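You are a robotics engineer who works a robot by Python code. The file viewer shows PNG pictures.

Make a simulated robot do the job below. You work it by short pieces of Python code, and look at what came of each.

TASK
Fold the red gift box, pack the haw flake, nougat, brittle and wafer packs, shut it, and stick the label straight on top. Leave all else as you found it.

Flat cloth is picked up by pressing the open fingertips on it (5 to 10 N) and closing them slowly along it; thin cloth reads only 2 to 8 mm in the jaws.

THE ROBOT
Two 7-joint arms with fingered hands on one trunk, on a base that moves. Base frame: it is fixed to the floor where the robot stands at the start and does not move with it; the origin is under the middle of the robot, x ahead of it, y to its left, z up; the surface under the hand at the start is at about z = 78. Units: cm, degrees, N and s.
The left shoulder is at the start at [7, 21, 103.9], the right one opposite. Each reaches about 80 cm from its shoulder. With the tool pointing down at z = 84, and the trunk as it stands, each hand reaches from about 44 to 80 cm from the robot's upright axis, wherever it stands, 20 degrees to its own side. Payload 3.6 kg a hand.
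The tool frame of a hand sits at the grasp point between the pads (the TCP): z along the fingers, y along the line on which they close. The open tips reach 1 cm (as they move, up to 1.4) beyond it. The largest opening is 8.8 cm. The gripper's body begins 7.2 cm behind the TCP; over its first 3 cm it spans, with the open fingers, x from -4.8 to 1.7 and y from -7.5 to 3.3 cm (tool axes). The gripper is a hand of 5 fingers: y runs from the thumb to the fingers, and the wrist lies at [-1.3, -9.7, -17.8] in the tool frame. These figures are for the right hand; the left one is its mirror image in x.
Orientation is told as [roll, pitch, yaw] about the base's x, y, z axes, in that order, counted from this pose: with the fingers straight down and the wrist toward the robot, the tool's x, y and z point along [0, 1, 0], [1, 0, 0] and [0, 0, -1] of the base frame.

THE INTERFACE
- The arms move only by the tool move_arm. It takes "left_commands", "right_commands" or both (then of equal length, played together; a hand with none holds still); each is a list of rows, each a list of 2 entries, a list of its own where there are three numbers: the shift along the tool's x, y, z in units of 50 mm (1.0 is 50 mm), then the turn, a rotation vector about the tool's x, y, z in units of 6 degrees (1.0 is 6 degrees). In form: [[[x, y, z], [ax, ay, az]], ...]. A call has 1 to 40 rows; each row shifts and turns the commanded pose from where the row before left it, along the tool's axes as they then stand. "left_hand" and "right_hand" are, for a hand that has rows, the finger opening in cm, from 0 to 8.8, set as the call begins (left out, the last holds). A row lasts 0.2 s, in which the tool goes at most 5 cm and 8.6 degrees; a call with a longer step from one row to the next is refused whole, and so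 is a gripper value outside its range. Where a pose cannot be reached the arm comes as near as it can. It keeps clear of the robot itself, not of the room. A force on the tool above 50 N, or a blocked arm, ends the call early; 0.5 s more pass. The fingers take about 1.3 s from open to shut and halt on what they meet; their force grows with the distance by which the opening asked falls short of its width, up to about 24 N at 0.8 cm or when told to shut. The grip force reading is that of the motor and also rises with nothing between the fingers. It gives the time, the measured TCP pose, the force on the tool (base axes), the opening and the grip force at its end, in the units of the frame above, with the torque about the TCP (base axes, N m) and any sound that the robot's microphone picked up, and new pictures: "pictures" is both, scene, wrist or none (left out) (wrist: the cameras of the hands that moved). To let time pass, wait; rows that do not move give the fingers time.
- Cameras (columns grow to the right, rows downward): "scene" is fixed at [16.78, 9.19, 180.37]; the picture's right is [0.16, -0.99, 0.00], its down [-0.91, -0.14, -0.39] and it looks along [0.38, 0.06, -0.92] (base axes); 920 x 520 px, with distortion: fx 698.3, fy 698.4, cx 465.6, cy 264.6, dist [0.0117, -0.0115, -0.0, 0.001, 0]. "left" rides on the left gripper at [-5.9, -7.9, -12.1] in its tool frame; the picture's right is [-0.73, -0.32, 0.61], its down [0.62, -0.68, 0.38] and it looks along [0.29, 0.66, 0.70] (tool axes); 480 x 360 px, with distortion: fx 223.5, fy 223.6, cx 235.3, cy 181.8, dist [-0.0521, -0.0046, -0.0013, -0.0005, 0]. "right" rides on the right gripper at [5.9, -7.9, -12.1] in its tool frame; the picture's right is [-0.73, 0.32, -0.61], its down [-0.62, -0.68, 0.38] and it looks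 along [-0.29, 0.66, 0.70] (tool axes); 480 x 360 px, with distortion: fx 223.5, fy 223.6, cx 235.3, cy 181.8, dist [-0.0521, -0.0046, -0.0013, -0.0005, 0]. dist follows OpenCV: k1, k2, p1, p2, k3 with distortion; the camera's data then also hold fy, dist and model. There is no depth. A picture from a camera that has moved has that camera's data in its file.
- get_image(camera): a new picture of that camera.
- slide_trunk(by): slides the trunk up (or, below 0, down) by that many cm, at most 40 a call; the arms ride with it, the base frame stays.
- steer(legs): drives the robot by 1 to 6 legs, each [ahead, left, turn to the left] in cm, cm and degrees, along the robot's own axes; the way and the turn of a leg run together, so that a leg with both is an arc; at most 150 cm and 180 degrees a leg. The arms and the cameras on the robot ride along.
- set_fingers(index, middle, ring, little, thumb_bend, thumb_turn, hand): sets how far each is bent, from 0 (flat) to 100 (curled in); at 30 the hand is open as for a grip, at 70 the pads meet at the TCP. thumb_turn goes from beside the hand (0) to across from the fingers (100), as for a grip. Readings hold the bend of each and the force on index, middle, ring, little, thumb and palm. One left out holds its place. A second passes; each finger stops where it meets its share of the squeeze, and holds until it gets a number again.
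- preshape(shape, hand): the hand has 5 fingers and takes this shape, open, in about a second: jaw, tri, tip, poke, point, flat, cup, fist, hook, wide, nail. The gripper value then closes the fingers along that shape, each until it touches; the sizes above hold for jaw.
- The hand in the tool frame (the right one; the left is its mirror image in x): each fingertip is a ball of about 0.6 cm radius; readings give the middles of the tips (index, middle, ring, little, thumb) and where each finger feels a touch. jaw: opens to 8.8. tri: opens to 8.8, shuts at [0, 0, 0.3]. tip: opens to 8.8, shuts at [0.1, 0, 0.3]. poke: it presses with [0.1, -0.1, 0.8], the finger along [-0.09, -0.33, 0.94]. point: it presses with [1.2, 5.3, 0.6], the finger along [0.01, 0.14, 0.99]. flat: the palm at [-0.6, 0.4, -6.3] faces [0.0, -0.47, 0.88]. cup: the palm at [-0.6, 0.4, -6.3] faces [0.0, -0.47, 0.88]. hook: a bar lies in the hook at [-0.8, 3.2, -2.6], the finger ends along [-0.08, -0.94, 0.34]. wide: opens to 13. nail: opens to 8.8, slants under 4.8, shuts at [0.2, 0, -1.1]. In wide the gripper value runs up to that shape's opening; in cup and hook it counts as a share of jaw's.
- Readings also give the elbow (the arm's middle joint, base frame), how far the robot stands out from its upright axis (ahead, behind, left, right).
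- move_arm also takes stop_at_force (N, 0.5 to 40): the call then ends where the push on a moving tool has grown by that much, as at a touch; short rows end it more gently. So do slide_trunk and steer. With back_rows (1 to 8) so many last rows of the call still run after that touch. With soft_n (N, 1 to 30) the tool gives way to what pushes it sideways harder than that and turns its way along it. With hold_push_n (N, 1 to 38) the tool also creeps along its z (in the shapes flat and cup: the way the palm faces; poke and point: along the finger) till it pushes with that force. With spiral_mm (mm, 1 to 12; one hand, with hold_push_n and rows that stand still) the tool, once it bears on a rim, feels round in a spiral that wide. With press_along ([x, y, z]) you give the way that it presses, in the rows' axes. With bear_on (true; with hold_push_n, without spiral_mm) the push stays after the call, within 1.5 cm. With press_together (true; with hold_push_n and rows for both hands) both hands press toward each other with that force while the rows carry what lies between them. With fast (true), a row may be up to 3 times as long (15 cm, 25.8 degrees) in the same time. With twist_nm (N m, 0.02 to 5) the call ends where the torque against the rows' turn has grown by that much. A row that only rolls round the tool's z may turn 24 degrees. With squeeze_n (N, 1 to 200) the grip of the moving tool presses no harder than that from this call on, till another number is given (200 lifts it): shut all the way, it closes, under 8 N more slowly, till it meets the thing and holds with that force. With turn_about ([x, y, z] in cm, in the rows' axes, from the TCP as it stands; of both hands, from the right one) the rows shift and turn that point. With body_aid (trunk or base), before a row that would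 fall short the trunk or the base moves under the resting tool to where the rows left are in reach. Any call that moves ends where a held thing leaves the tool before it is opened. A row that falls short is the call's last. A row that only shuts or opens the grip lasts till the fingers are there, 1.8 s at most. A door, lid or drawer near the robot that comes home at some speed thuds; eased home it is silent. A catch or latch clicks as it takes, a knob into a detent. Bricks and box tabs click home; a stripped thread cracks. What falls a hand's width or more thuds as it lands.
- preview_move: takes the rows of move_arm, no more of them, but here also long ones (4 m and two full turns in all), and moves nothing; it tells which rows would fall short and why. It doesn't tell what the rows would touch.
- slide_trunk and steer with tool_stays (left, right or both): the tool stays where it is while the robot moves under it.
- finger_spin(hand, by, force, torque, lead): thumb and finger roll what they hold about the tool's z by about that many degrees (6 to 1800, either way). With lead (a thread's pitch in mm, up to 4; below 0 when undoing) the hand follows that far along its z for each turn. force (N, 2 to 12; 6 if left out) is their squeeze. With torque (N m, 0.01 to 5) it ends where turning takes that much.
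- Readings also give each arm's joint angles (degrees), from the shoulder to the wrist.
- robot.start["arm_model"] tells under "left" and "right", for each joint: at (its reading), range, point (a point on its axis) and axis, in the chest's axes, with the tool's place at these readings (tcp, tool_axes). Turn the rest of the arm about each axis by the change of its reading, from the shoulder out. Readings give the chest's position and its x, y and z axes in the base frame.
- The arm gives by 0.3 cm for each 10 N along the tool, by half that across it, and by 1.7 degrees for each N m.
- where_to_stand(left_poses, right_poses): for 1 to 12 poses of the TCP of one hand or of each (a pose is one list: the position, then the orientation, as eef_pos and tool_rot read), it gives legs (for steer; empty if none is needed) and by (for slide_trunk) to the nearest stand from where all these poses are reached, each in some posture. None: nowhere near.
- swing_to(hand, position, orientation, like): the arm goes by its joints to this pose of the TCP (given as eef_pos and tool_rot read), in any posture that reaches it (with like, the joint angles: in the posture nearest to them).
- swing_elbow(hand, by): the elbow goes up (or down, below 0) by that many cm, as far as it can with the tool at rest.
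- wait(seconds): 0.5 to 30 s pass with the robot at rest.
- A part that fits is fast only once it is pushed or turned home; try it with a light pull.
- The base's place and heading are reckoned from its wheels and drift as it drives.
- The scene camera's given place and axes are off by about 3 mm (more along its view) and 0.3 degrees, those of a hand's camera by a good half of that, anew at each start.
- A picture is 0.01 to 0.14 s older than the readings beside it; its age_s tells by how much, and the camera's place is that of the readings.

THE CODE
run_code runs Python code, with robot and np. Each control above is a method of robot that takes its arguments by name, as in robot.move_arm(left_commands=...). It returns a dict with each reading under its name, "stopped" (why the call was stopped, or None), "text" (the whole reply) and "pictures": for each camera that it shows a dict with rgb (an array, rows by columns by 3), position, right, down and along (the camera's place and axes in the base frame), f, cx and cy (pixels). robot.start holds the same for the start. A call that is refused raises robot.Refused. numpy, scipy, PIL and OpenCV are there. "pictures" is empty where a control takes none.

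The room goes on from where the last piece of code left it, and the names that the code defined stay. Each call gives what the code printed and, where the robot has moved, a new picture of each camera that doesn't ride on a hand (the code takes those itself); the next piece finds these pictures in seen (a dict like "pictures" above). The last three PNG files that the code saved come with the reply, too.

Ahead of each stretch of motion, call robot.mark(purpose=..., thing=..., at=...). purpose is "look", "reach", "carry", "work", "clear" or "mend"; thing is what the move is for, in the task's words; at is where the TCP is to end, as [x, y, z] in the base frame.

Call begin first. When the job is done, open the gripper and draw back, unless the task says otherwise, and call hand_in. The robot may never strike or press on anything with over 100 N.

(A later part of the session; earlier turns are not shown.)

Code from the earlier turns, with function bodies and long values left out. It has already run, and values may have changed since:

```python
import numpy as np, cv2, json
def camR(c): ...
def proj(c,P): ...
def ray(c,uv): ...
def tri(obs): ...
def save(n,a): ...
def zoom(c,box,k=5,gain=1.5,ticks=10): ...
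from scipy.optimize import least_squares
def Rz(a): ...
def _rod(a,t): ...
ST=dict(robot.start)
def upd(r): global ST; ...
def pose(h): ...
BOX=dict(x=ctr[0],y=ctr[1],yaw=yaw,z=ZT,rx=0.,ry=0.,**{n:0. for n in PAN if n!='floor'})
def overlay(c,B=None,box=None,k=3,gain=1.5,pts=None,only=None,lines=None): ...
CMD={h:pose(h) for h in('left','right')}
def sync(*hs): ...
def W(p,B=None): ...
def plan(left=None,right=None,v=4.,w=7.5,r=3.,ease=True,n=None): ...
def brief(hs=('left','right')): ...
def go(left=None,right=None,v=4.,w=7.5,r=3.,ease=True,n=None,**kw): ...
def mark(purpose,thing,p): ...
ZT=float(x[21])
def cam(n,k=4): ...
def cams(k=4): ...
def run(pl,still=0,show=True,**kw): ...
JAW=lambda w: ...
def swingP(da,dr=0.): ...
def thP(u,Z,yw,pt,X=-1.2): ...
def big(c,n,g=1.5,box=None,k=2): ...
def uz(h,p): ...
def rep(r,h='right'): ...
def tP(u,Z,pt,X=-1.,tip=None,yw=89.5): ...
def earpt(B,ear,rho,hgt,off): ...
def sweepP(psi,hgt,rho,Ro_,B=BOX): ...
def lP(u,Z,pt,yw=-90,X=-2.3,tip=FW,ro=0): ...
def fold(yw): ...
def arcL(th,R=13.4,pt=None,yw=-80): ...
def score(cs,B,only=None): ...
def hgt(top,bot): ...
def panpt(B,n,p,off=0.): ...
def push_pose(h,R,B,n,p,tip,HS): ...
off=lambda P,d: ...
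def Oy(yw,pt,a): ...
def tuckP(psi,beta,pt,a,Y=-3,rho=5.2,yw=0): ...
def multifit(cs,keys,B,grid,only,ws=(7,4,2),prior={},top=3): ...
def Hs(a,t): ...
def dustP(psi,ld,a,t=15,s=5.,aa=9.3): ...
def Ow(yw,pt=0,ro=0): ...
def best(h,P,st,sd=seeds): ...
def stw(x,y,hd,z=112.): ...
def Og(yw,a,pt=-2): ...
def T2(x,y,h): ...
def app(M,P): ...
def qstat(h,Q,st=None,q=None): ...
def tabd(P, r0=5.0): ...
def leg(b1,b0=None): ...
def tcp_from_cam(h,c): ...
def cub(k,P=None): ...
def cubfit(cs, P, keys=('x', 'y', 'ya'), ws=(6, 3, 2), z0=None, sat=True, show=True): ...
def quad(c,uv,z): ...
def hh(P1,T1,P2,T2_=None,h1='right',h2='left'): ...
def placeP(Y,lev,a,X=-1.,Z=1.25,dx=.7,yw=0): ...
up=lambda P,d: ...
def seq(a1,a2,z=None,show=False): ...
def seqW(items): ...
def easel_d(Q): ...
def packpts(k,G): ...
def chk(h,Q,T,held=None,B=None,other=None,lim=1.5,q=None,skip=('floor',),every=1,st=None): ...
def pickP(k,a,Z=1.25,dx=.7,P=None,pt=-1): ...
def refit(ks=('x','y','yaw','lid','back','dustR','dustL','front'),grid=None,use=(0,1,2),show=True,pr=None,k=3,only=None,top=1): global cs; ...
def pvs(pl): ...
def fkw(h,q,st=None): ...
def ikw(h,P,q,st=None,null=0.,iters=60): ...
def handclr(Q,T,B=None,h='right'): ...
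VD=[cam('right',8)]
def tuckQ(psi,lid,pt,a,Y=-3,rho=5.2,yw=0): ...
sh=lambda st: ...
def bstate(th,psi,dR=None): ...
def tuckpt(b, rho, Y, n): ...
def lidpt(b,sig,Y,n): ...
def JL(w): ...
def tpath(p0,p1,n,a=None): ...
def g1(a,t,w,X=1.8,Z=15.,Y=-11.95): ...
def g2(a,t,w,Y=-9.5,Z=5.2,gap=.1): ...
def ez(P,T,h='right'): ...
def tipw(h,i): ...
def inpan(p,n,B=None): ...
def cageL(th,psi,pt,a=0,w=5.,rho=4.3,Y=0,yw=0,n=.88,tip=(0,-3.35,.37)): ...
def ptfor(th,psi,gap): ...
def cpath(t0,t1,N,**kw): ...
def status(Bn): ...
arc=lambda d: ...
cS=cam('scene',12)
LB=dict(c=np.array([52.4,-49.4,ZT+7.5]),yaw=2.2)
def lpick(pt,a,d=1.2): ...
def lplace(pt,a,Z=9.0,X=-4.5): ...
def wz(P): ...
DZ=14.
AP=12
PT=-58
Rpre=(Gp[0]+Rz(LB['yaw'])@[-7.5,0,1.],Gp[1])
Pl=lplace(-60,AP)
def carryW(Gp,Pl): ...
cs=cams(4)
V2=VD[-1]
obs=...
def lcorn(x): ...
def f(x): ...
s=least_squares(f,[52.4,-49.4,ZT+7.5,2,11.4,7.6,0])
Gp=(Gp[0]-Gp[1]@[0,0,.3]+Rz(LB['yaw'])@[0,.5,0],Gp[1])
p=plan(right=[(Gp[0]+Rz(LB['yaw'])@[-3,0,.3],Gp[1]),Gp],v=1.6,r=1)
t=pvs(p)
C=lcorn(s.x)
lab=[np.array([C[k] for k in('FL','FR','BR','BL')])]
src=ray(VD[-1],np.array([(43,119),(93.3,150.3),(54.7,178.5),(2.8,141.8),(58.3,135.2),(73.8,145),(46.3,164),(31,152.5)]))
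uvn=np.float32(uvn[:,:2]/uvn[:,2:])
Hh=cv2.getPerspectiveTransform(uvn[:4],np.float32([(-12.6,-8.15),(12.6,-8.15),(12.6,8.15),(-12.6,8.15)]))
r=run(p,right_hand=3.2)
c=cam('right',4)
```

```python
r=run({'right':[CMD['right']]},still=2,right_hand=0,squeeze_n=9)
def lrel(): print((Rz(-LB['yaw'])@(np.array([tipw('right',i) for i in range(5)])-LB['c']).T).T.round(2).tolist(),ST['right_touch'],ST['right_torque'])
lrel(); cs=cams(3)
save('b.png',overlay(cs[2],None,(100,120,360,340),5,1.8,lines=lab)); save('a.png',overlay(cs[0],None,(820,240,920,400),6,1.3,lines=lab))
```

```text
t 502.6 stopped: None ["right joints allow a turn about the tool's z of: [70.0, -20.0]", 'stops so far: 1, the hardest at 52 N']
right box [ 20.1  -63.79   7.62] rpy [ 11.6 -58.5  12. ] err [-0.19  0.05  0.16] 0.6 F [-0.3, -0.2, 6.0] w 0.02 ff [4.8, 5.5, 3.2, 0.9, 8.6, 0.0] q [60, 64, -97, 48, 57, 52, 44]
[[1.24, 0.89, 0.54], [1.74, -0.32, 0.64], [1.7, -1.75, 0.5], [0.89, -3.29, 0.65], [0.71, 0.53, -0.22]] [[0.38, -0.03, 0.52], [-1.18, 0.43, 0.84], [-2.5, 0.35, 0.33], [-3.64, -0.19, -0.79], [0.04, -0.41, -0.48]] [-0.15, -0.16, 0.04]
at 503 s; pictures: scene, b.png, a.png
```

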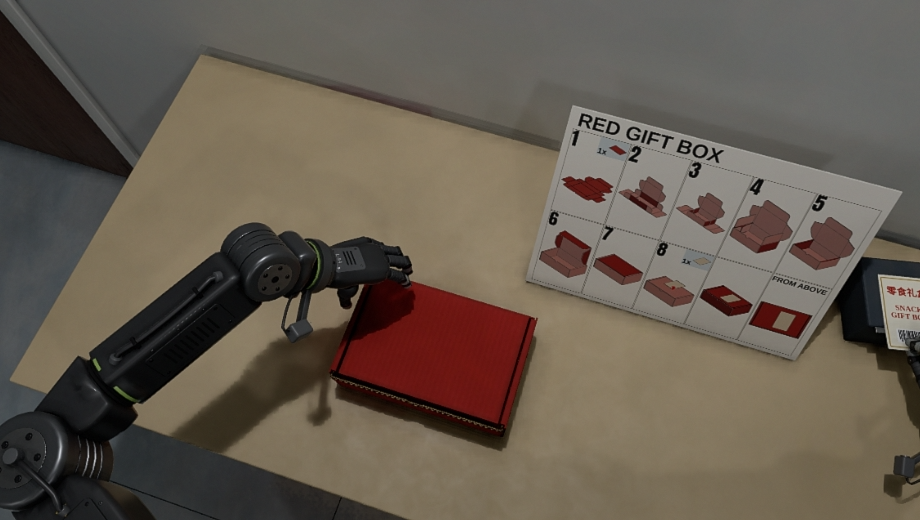

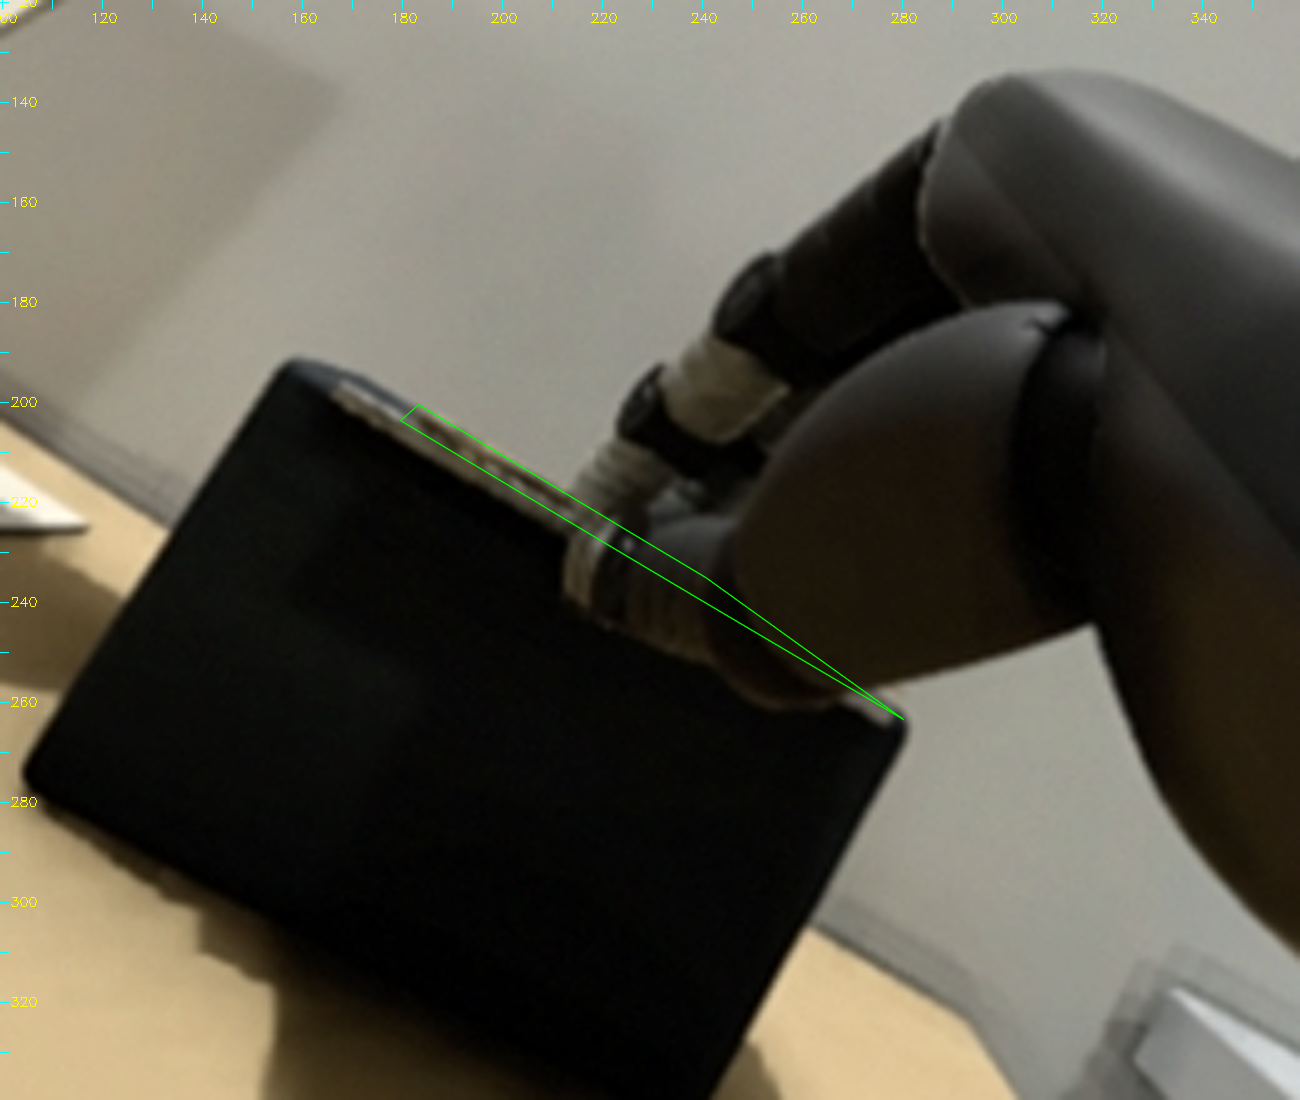

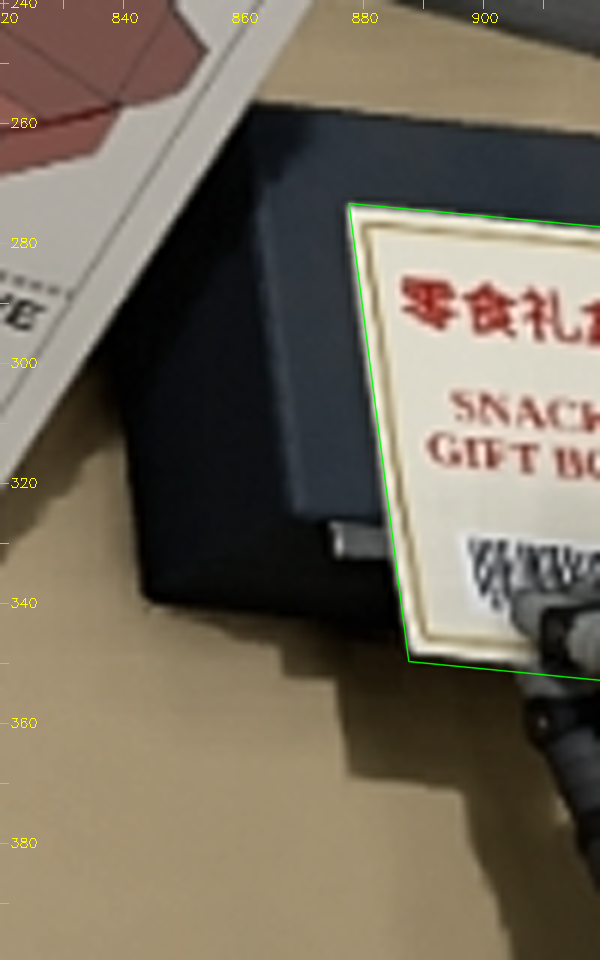

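```python
u=Rz(LB['yaw'])
P1=(CMD['right'][0]+u@[-.7,0,1.7],CMD['right'][1])
mark('carry','label',lplace(-60,AP)[0])
try: r=go(right=[P1],n=4)
except RuntimeError as e: print('ERR',e)
lrel(); cs=cams(3)
save('b.png',np.hstack([overlay(cs[2],None,(100,120,360,340),4,1.8,lines=lab),overlay(cs[0],None,(820,200,920,420),4,1.3,lines=lab)])); save('a.png',zoom(cs[1],(0,0,480,360),3,1.5))
```

```text
t 503.8 stopped: None ["right joints allow a turn about the tool's z of: [70.0, -30.0]", 'stops so far: 1, the hardest at 52 N']
right box [ 19.49 -64.06   9.09] rpy [ 11.9 -58.2  11.6] err [-0.14 -0.1  -0.07] 0.2 F [-0.9, -0.3, 1.2] w 0.02 ff [4.8, 1.3, 1.0, 0.1, 7.5, 0.1] q [61, 68, -96, 54, 57, 49, 43]
[[0.58, 0.74, 2.01], [0.9, -0.58, 1.88], [0.73, -1.96, 1.71], [0.11, -3.41, 2.02], [0.23, 0.39, 1.2]] [[0.38, -0.03, 0.33], [-0.86, -0.05, 0.42], [-2.2, -0.27, 0.03], None, [0.02, 0.0, 0.09]] [0.0, 0.0, -0.01]
at 504 s; pictures: scene, b.png, a.png
```

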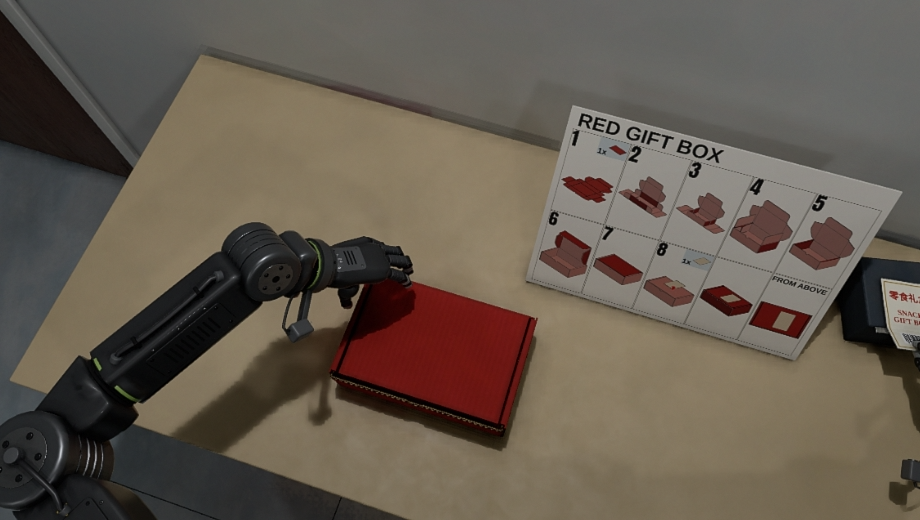

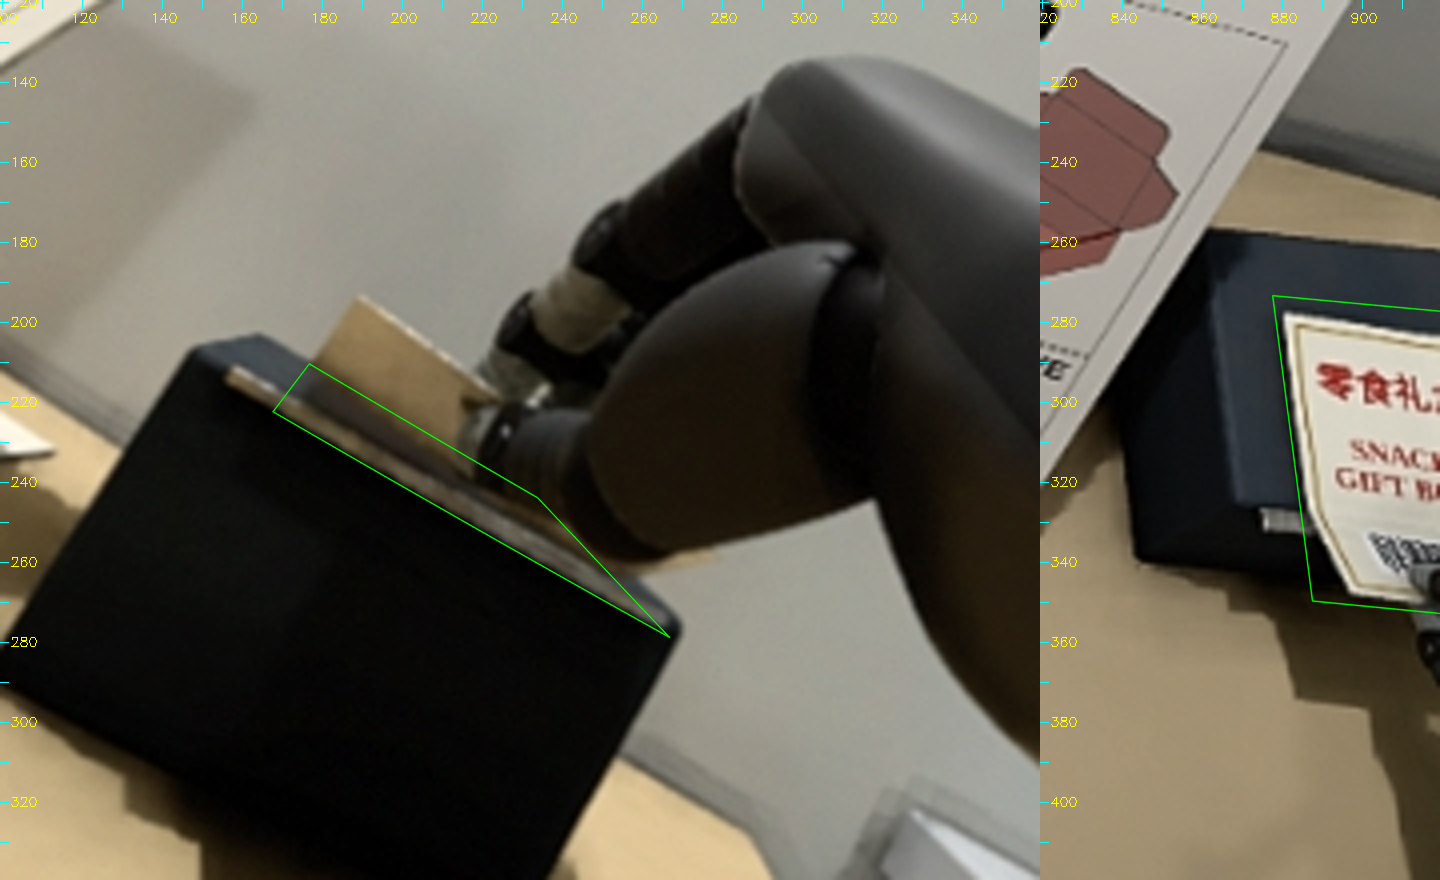

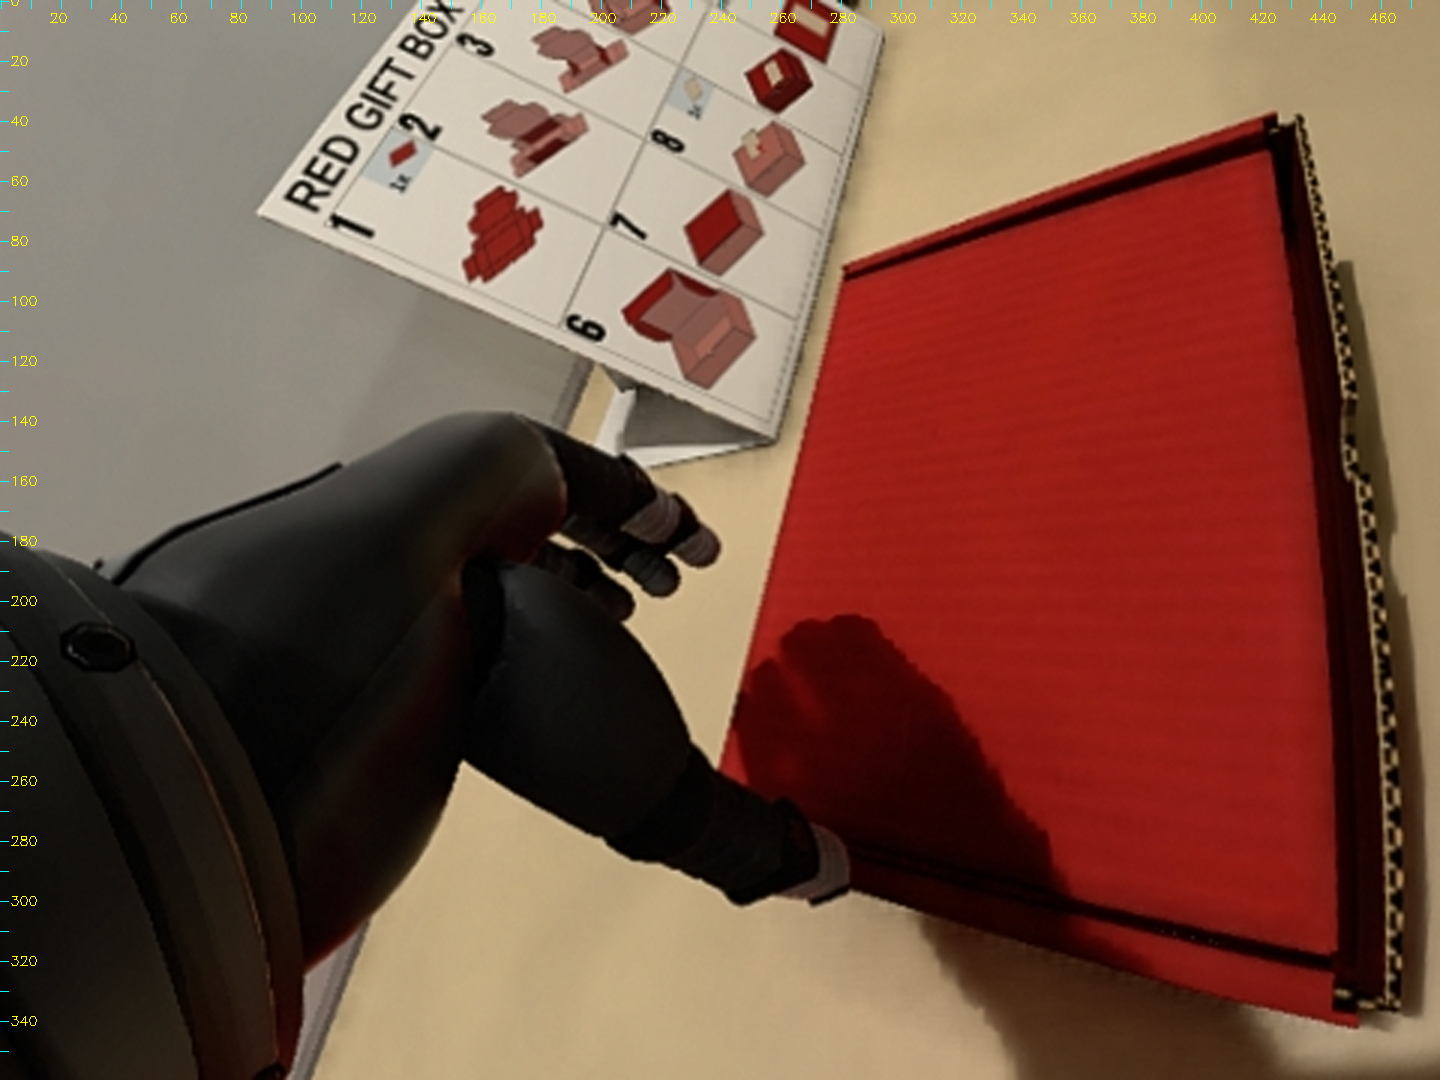

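```python
import inspect
print(brief())
print('BOX',BOX if 'BOX' in globals() else None)
print('LB',LB)
print('Gp',Gp); print('Pl',Pl); print(AP,PT)
print(CMD)
ks=cams(3)
save('a.png',ks[0]['rgb']); save('b.png',ks[2]['rgb']); save('c.png',ks[1]['rgb'])
```

```text
left box [ 3.13  9.16 14.1 ] rpy [ -0.7  -4.7 -50.1] err [ 0.02 -0.01 -0.04] 0.0 F [-1.2, -0.3, 0.0] w 7.37 ff [0.0, 0.1, 0.1, 0.0, 0.1, 0.1] q [74, 66, -72, 103, 100, -56, -24]
right box [ 19.49 -64.06   9.09] rpy [ 11.9 -58.2  11.6] err [-0.14 -0.1  -0.07] 0.2 F [-0.9, -0.3, 1.2] w 0.02 ff [4.8, 1.3, 1.0, 0.1, 7.5, 0.1] q [61, 68, -96, 54, 57, 49, 43]
None
BOX {'x': 43.21, 'y': 17.08, 'yaw': -8.8, 'z': 78.20324085312399, 'rx': 0.0, 'ry': 0.0, 'front': 85.4, 'back': 89.6, 'lid': 90.8, 'tuck': 86, 'earFL': 90, 'earBL': 90, 'dustL': 94, 'outL': 90, 'stripL': 90, 'inL': 90, 'earFR': 90, 'earBR': 90, 'dustR': 88, 'outR': 90, 'stripR': 90, 'inR': 90, 'roll': 0.0}
LB {'c': array([ 52.43      , -49.57      ,  85.50324085]), 'yaw': 2.7}
Gp (array([ 53.5093077 , -49.08098829,  85.65874263]), array([[-0.22220044,  0.52933099,  0.81880136],
       [ 0.96875597,  0.02496262,  0.24675645],
       [ 0.11017641,  0.8480481 , -0.51833926]]))
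Pl (array([38.44935132, 15.74256808, 87.20324085]), array([[-0.02829452,  0.49411419,  0.86893647],
       [ 0.99417936, -0.07649292,  0.07586983],
       [ 0.10395585,  0.8660254 , -0.4890738 ]]))
12 -58
{'left': (array([47.68, 25.66, 92.34]), array([[ 0.85672025,  0.51479643,  0.0318598 ],
       [ 0.51563762, -0.85338779, -0.0764665 ],
       [-0.01217592,  0.08193851, -0.99656301]])), 'right': (array([ 52.81008478, -49.1139628 ,  87.35874263]), array([[-0.22220044,  0.52933099,  0.81880136],
       [ 0.96875597,  0.02496262,  0.24675645],
       [ 0.11017641,  0.8480481 , -0.51833926]]))}
at 504 s; pictures: a.png, b.png, c.png
```

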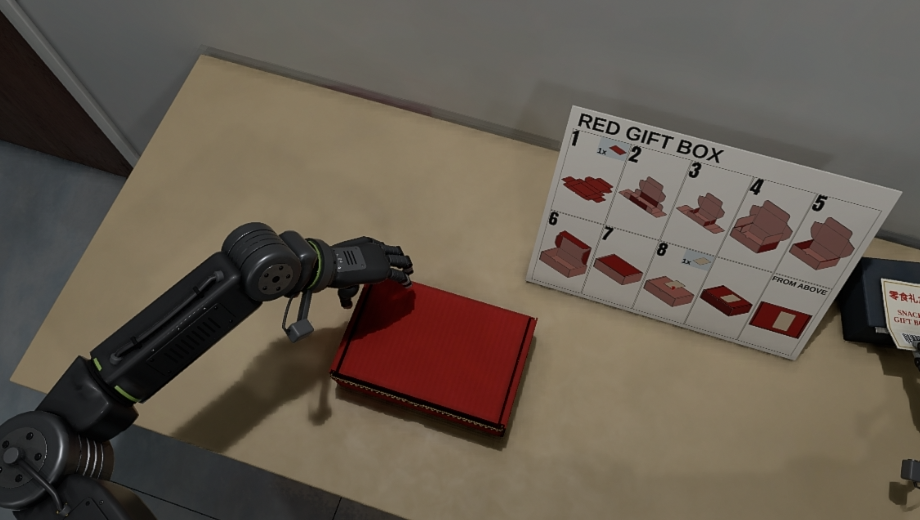

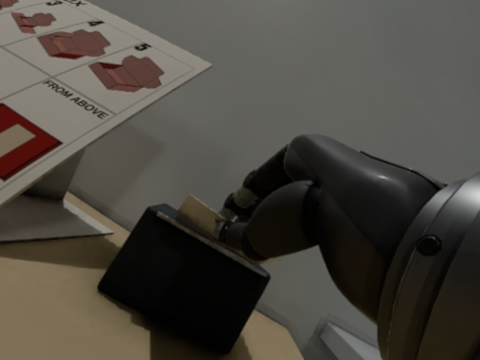

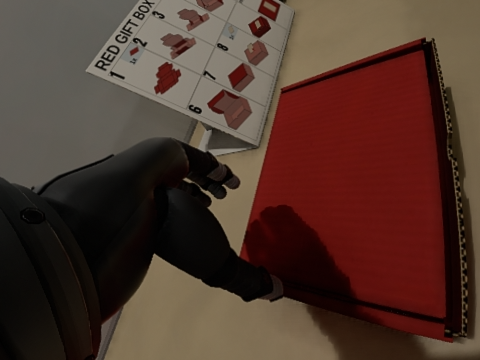

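```python
save('a.png',zoom(ks[0],(830,240,920,380),k=7,gain=1.5))
save('b.png',zoom(ks[2],(120,160,300,300),k=6,gain=2.2))
save('c.png',zoom(ks[0],(630,230,830,360),k=6,gain=1.3))
print(carryW(Gp,Pl))
import dis
print(lrel())
print(handclr.__doc__, chk.__doc__)
```

```text
[(array([ 50.5093077 , -49.08098829,  92.15874263]), array([[-0.22220044,  0.52933099,  0.81880136],
       [ 0.96875597,  0.02496262,  0.24675645],
       [ 0.11017641,  0.8480481 , -0.51833926]])), (array([ 44.        , -38.        ,  93.70324085]), array([[-0.18390949,  0.52397939,  0.83163868],
       [ 0.97694808,  0.00413682,  0.21343694],
       [ 0.10839622,  0.8517209 , -0.51266146]])), (array([ 41.        , -10.        ,  93.70324085]), array([[-0.08696885,  0.50687444,  0.85762155],
       [ 0.99065005, -0.04683193,  0.12813765],
       [ 0.10511377,  0.86074681, -0.49806227]])), (array([38.44935132, 15.74256808, 93.20324085]), array([[-0.02829452,  0.49411419,  0.86893647],
       [ 0.99417936, -0.07649292,  0.07586983],
       [ 0.10395585,  0.8660254 , -0.4890738 ]])), (array([38.44935132, 15.74256808, 87.20324085]), array([[-0.02829452,  0.49411419,  0.86893647],
       [ 0.99417936, -0.07649292,  0.07586983],
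       [ 0.10395585,  0.8660254 , -0.4890738 ]]))]
[[0.58, 0.74, 2.01], [0.9, -0.58, 1.88], [0.73, -1.96, 1.71], [0.11, -3.41, 2.02], [0.23, 0.39, 1.2]] [[0.38, -0.03, 0.33], [-0.86, -0.05, 0.42], [-2.2, -0.27, 0.03], None, [0.02, 0.0, 0.09]] [0.0, 0.0, -0.01]
None
None None
at 504 s; pictures: a.png, b.png, c.png
```

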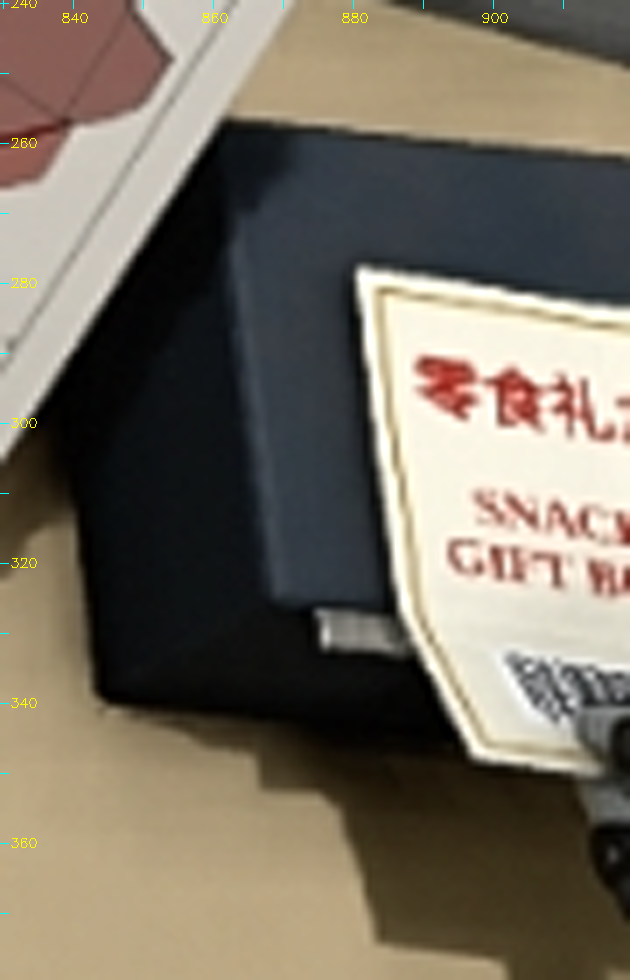

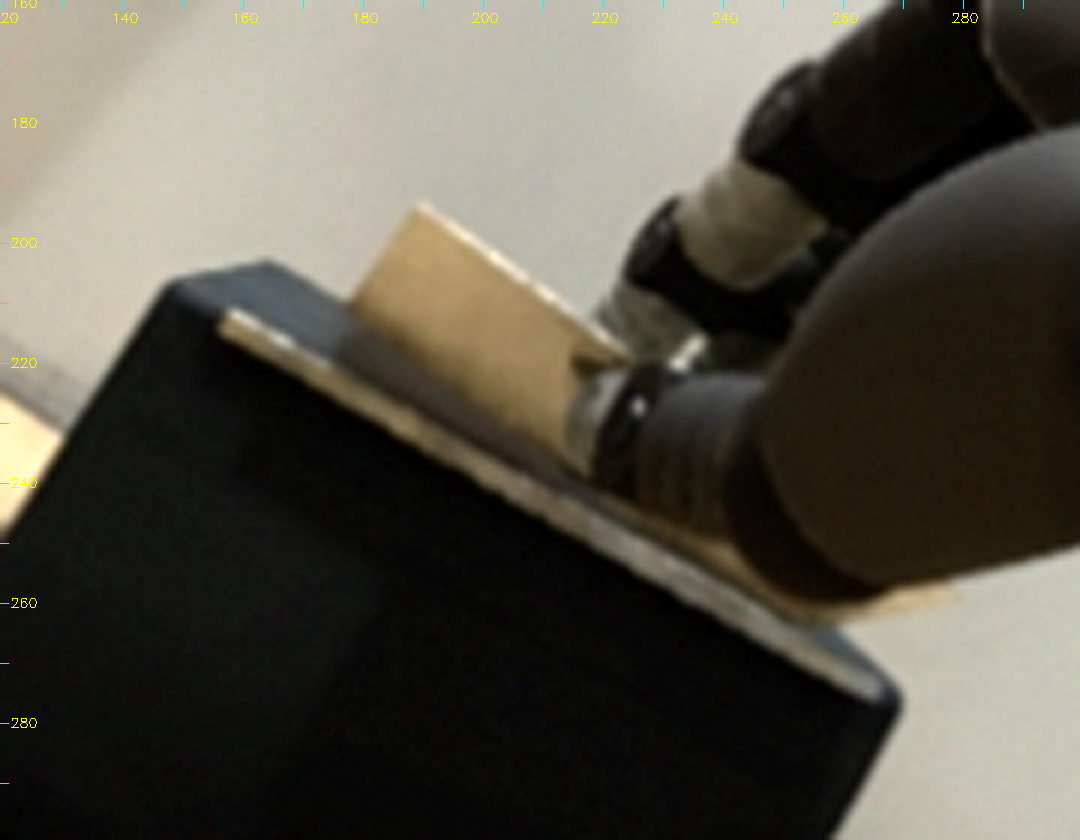

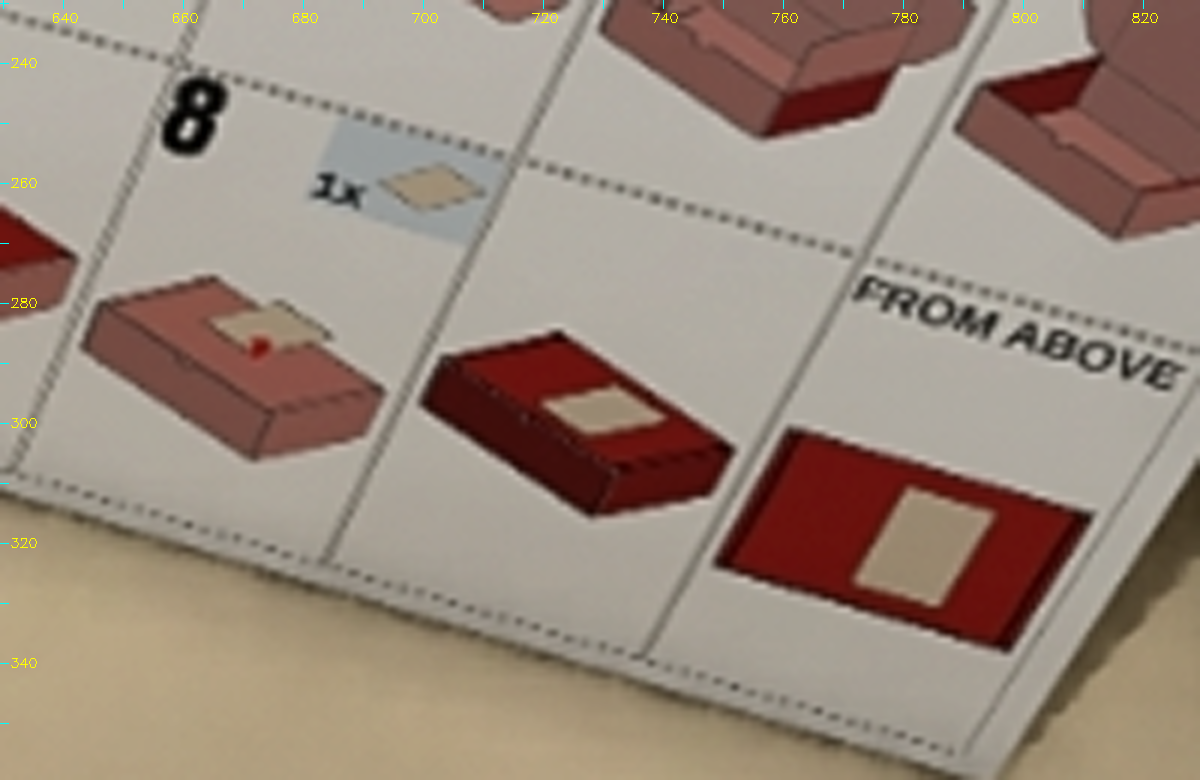

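```python
R0=CMD['right'][1]
P1=(np.array([51.0,-49.2,91.5]),R0)
P2=(np.array([47.5,-47.5,95.5]),R0)
pl=plan(right=[P1,P2],v=1.2,w=4)
print(pvs(pl))
print(type(pl), len(pl))
```

```text
every row is in reach
<class 'dict'> 1
at 504 s; pictures: scene
```

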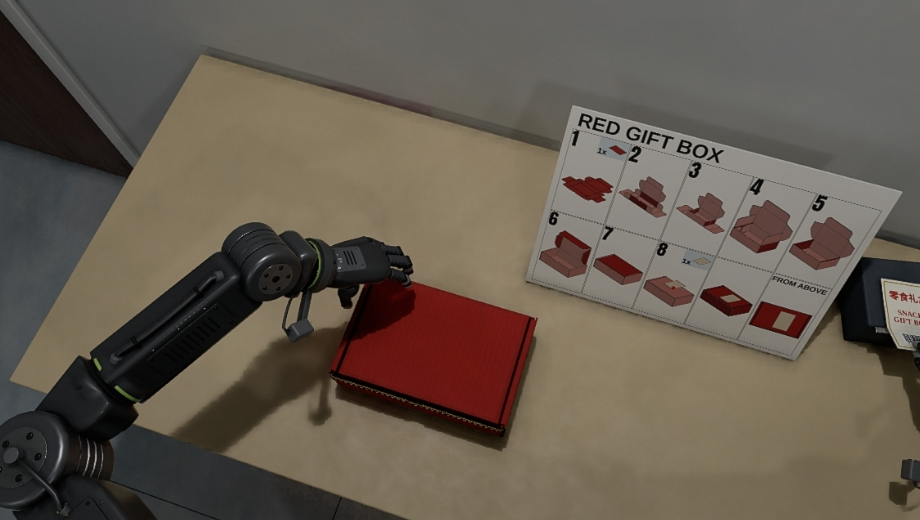

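```python
mark('carry','label',P2[0])
try:
    r=run(pl,stop_at_force=6)
except Exception as e:
    print('ERR',e)
print(brief())
ks=cams(3)
save('a.png',zoom(ks[0],(780,220,920,420),k=5,gain=1.3)); save('b.png',zoom(ks[2],(60,100,360,360),k=4,gain=2.0))
```

```text
t 508.3 stopped: None ["right joints allow a turn about the tool's z of: [50.0, -80.0]", 'stops so far: 1, the hardest at 52 N']
right box [ 13.84 -63.11  17.19] rpy [ 12.1 -58.1  11.6] err [-0.27  0.1  -0.11] 0.2 F [0.7, -0.6, 0.5] w 0.02 ff [4.7, 2.2, 0.2, 0.0, 7.0, 0.0] q [66, 87, -92, 82, 56, 37, 39]
left box [ 3.1   9.16 14.11] rpy [ -0.7  -4.7 -50.1] err [ 0.    0.   -0.03] 0.0 F [0.0, -0.1, 0.9] w 7.37 ff [0.0, 0.0, 0.1, 0.0, 0.0, 0.0] q [74, 66, -72, 103, 100, -56, -24]
right box [ 13.84 -63.11  17.19] rpy [ 12.1 -58.1  11.6] err [-0.27  0.1  -0.11] 0.2 F [0.7, -0.6, 0.5] w 0.02 ff [4.7, 2.2, 0.2, 0.0, 7.0, 0.0] q [66, 87, -92, 82, 56, 37, 39]
None
at 508 s; pictures: scene, a.png, b.png
```

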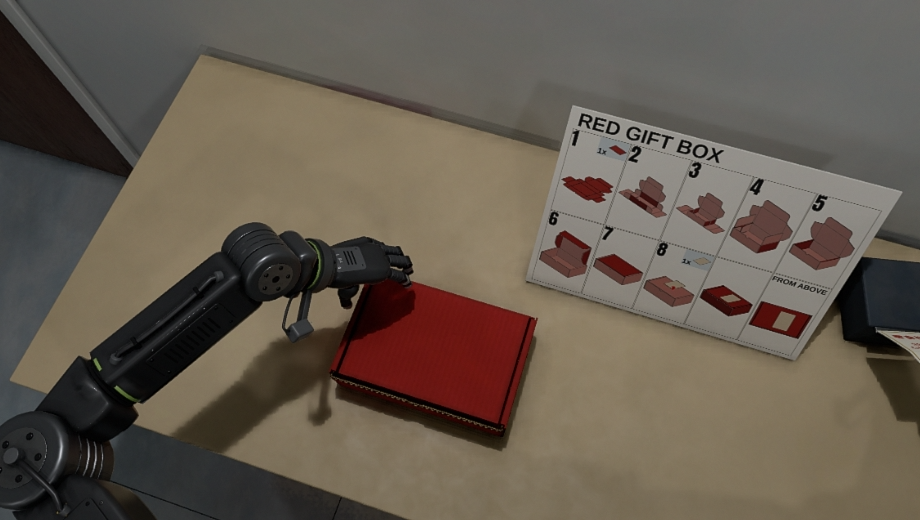

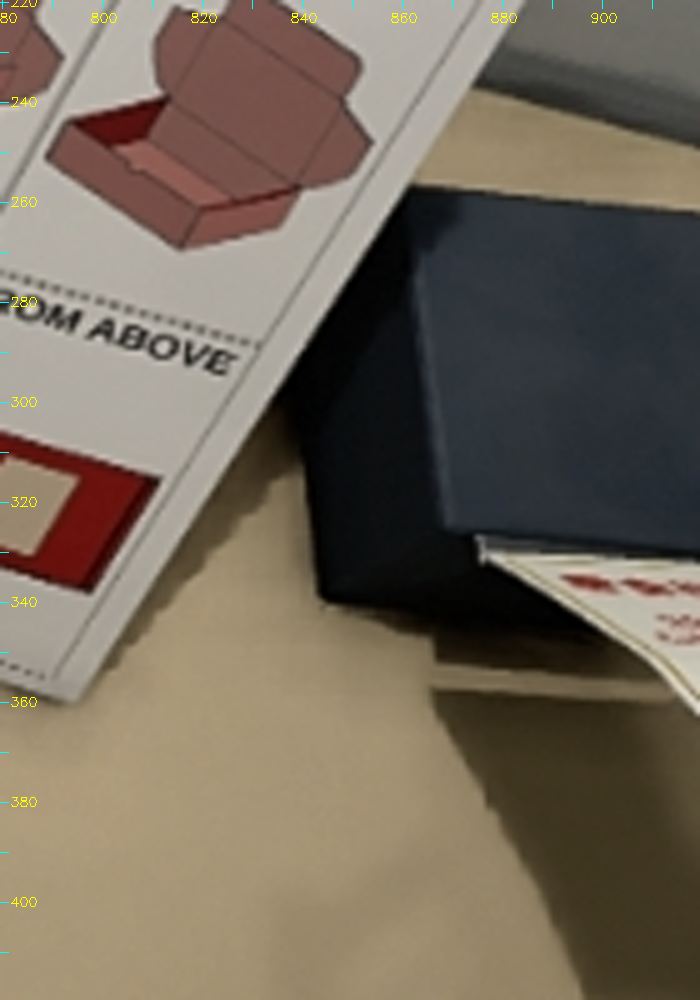

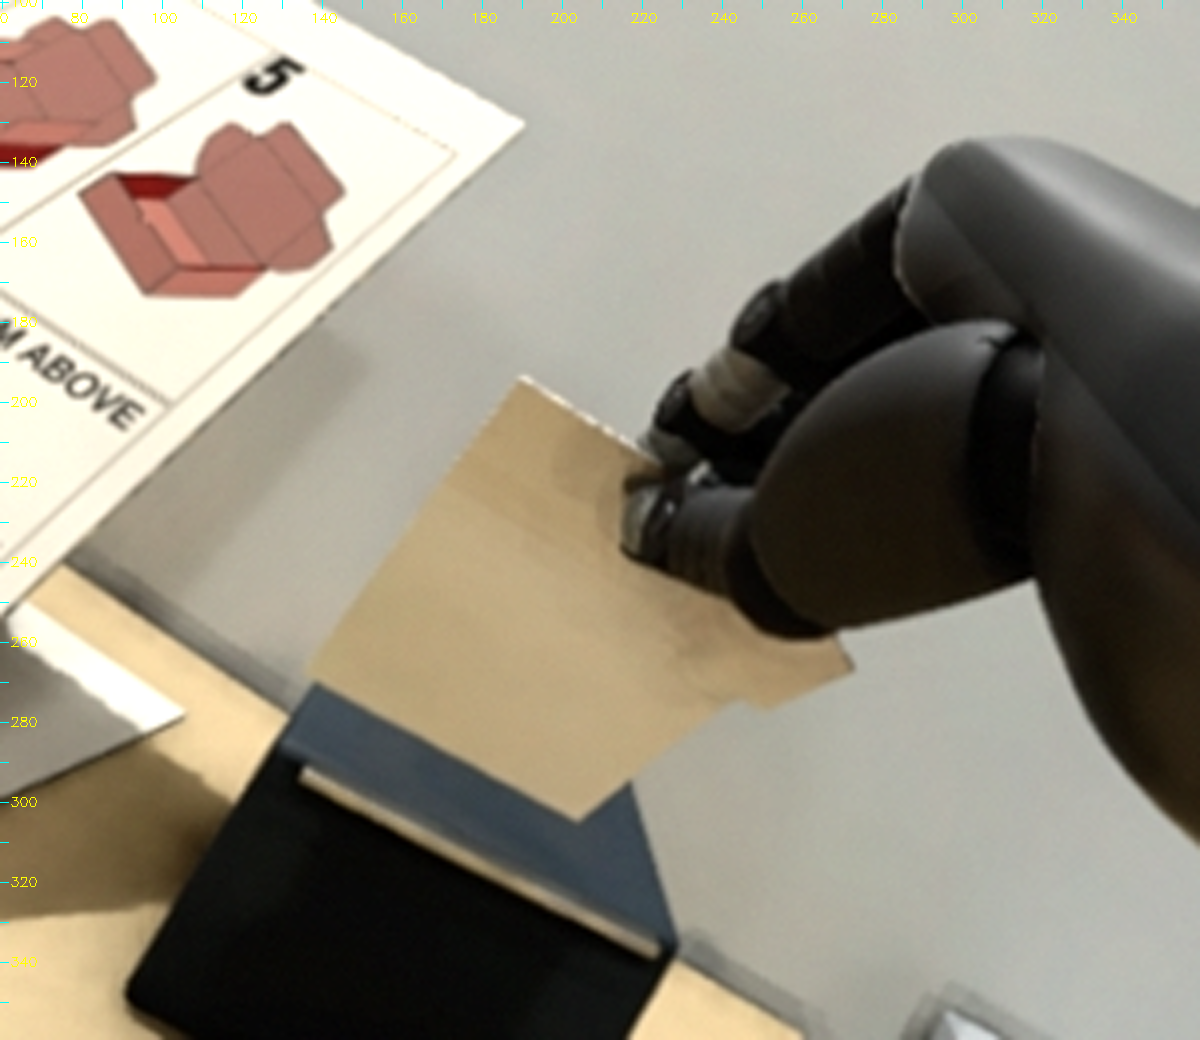

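```python
Pfl=tri([(ks[0],(876.5,330.3)),(ks[2],(135.3,268))])
print(Pfl)
p,R=pose('right')
print(p)
Q=Pfl[0] if isinstance(Pfl,tuple) else Pfl
print('rel',Q-p, R.T@(Q-p))
# far-right corner and near corners: rays from wrist cam with length constraints
c=ks[2]
def onray(c,uv,P0,L):
    d=ray(c,uv); 
    if isinstance(d,tuple): d=d[1]
    o=np.array(c['position']); b=d@(o-P0); cc=(o-P0)@(o-P0)-L*L; disc=b*b-cc
    if disc<0: return ('none',o-b*d, np.sqrt(cc+L*L-b*b))
    return [o+(-b+s*np.sqrt(disc))*d for s in(-1,1)]
print(ray(c,(204.5,305)))
print('far right',onray(c,(204.5,305),Q,7.8))
print('near left',onray(c,(190,193.5),Q,11.4))
```

```text
(array([ 54.06032006, -43.21669029,  87.68952523]), [0.08746963027645112, 0.08746963027644435])
[ 47.23 -47.4   95.39]
rel [ 6.83032006  4.18330971 -7.70047477] [ 1.65581377 -2.8244029  10.61751821]
[[ 0.91469139 -0.23466512 -0.32904703]]
far right [array([[ 49.96957331, -49.65962921,  89.30021736]]), array([[ 55.01836109, -50.95490146,  87.48398878]])]
near left [array([[ 46.44367515, -44.29763189,  96.10250839]]), array([[ 61.42350573, -43.57238873,  96.3853274 ]])]
at 508 s; pictures: none, as the robot has not moved
```

```python
ks=cams(6)
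save('a.png',zoom(ks[0],(865,315,920,375),k=16,gain=1.1,ticks=5)); save('b.png',zoom(ks[2],(125,180,285,315),k=7,gain=2.0))
```

```text
at 508 s; pictures: a.png, b.png
```

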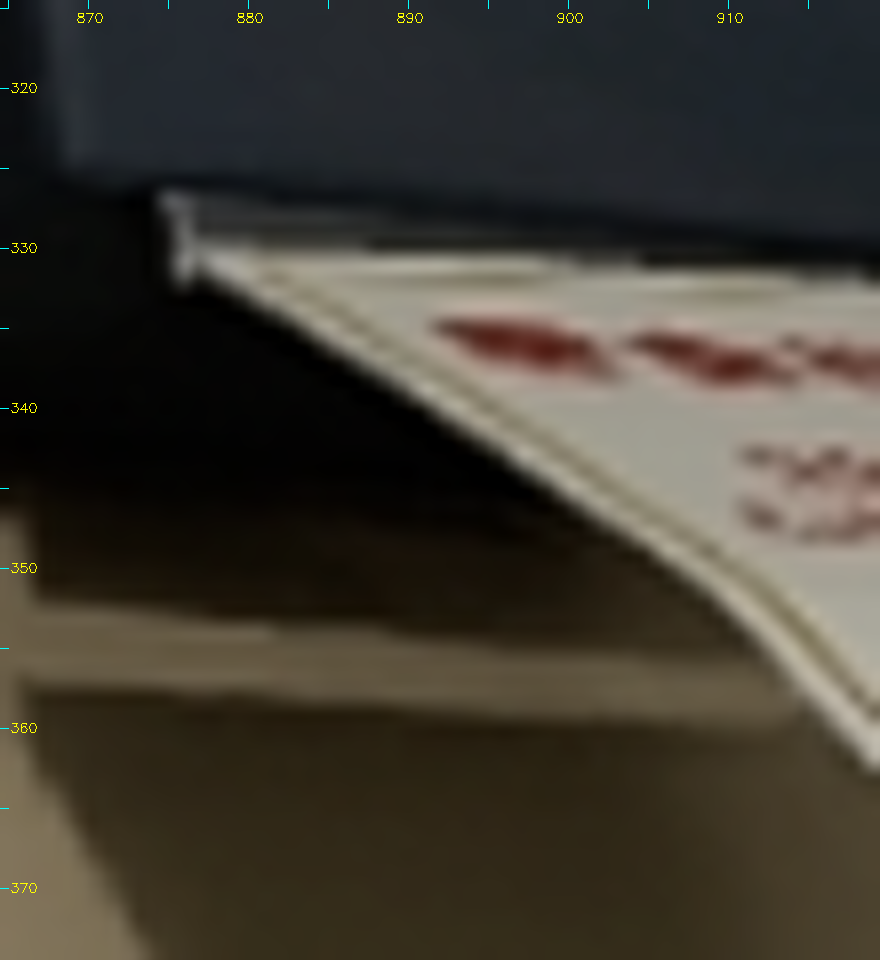

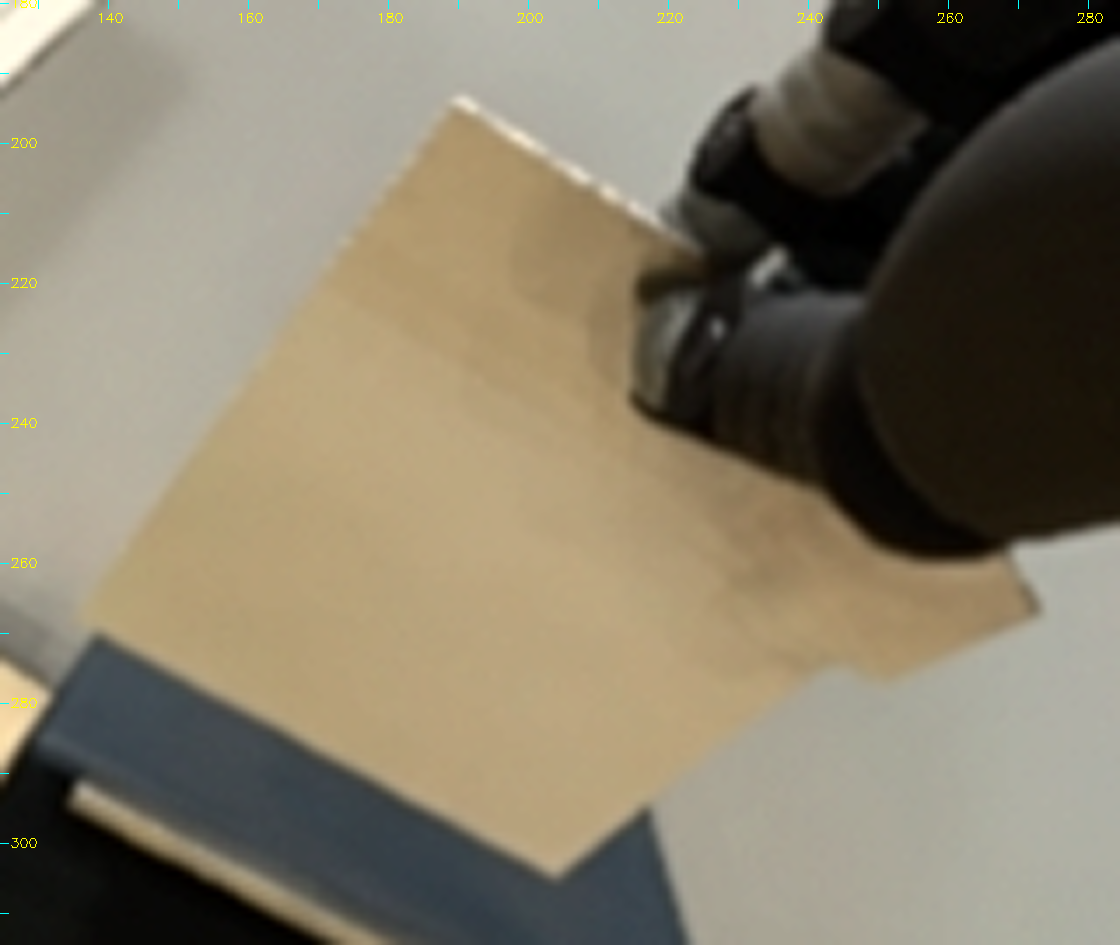

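```python
def r1(c,uv): return np.array(ray(c,uv)).reshape(3)
def edge3(c1,a1,b1,c2,uv):
    n=np.cross(r1(c1,a1),r1(c1,b1)); o1=np.array(c1['position']); o2=np.array(c2['position']); d=r1(c2,uv)
    return o2+d*((o1-o2)@n)/(d@n)
FL=tri([(ks[0],(875.5,329.7)),(ks[2],(135.0,268.3))])[0]
FR=edge3(ks[0],(875.5,329.7),(919,331.8),ks[2],(203.7,305.3))
NL=edge3(ks[0],(909,351.5),(919,363),ks[2],(189.8,193.2))
print(FL,FR,np.linalg.norm(FL-FR),NL,np.linalg.norm(NL-FL))
e=FL-FR; print('yaw far edge',np.degrees(np.arctan2(-e[0],e[1])),'roll',np.degrees(np.arcsin(e[2]/np.linalg.norm(e))))
e2=FL-NL; print('yaw left edge',np.degrees(np.arctan2(e2[1],e2[0])),'droop',np.degrees(np.arcsin(-e2[2]/np.linalg.norm(e2))))
p,R=pose('right')
print('far centre rel',(FL+FR)/2-p)
FLt,FRt,NLt=[R.T@(q-p) for q in (FL,FR,NL)]
print(FLt,FRt,NLt)
```

```text
[ 54.18272379 -43.17446781  87.58949261] [ 54.9950099  -50.89343626  87.43061615] 7.763216112330319 [ 45.88283428 -44.30462012  96.10131266] 11.94221464245976
yaw far edge 6.007266852420495 roll 1.1726565596201766
yaw left edge 7.753977898003849 droop 45.45915053464111
far centre rel [ 7.35886684  0.36604796 -7.87994562]
[ 1.65799765 -2.84363222 10.77999098] [-6.01414551 -2.74904133  9.59812963] [ 3.37868291 -0.02725538 -0.69710597]
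at 508 s; pictures: none, as the robot has not moved
```

```python
YH=-12.6
Rh=Og(YH,12,-58)
Ph=(W([-1.6,-1.63,16.9]),Rh)
print(Ph[0])
wp=[(np.array([43.5,-35.0,96.6]),Og(-0.5,12,-58)),(np.array([42.0,-10.0,96.8]),Og(-7,12,-58)),(W([-1.6,-6,18.2]),Og(-12,12,-58)),Ph]
pl=plan(right=wp,v=4.0,w=4,r=4)
print(pvs(pl), {k:len(v) for k,v in pl.items()})
print(robot.preview_move.__doc__)
try:
    print('hh',hh(Ph,JAW(0),CMD['left'],JL(7.3)))
except Exception as e: print('ERR',e)
```

```text
[41.37946768 15.71396508 95.10324085]
every row is in reach {'right': 19}
None
hh (5.3, 'index', 'little')
at 508 s; pictures: scene
```

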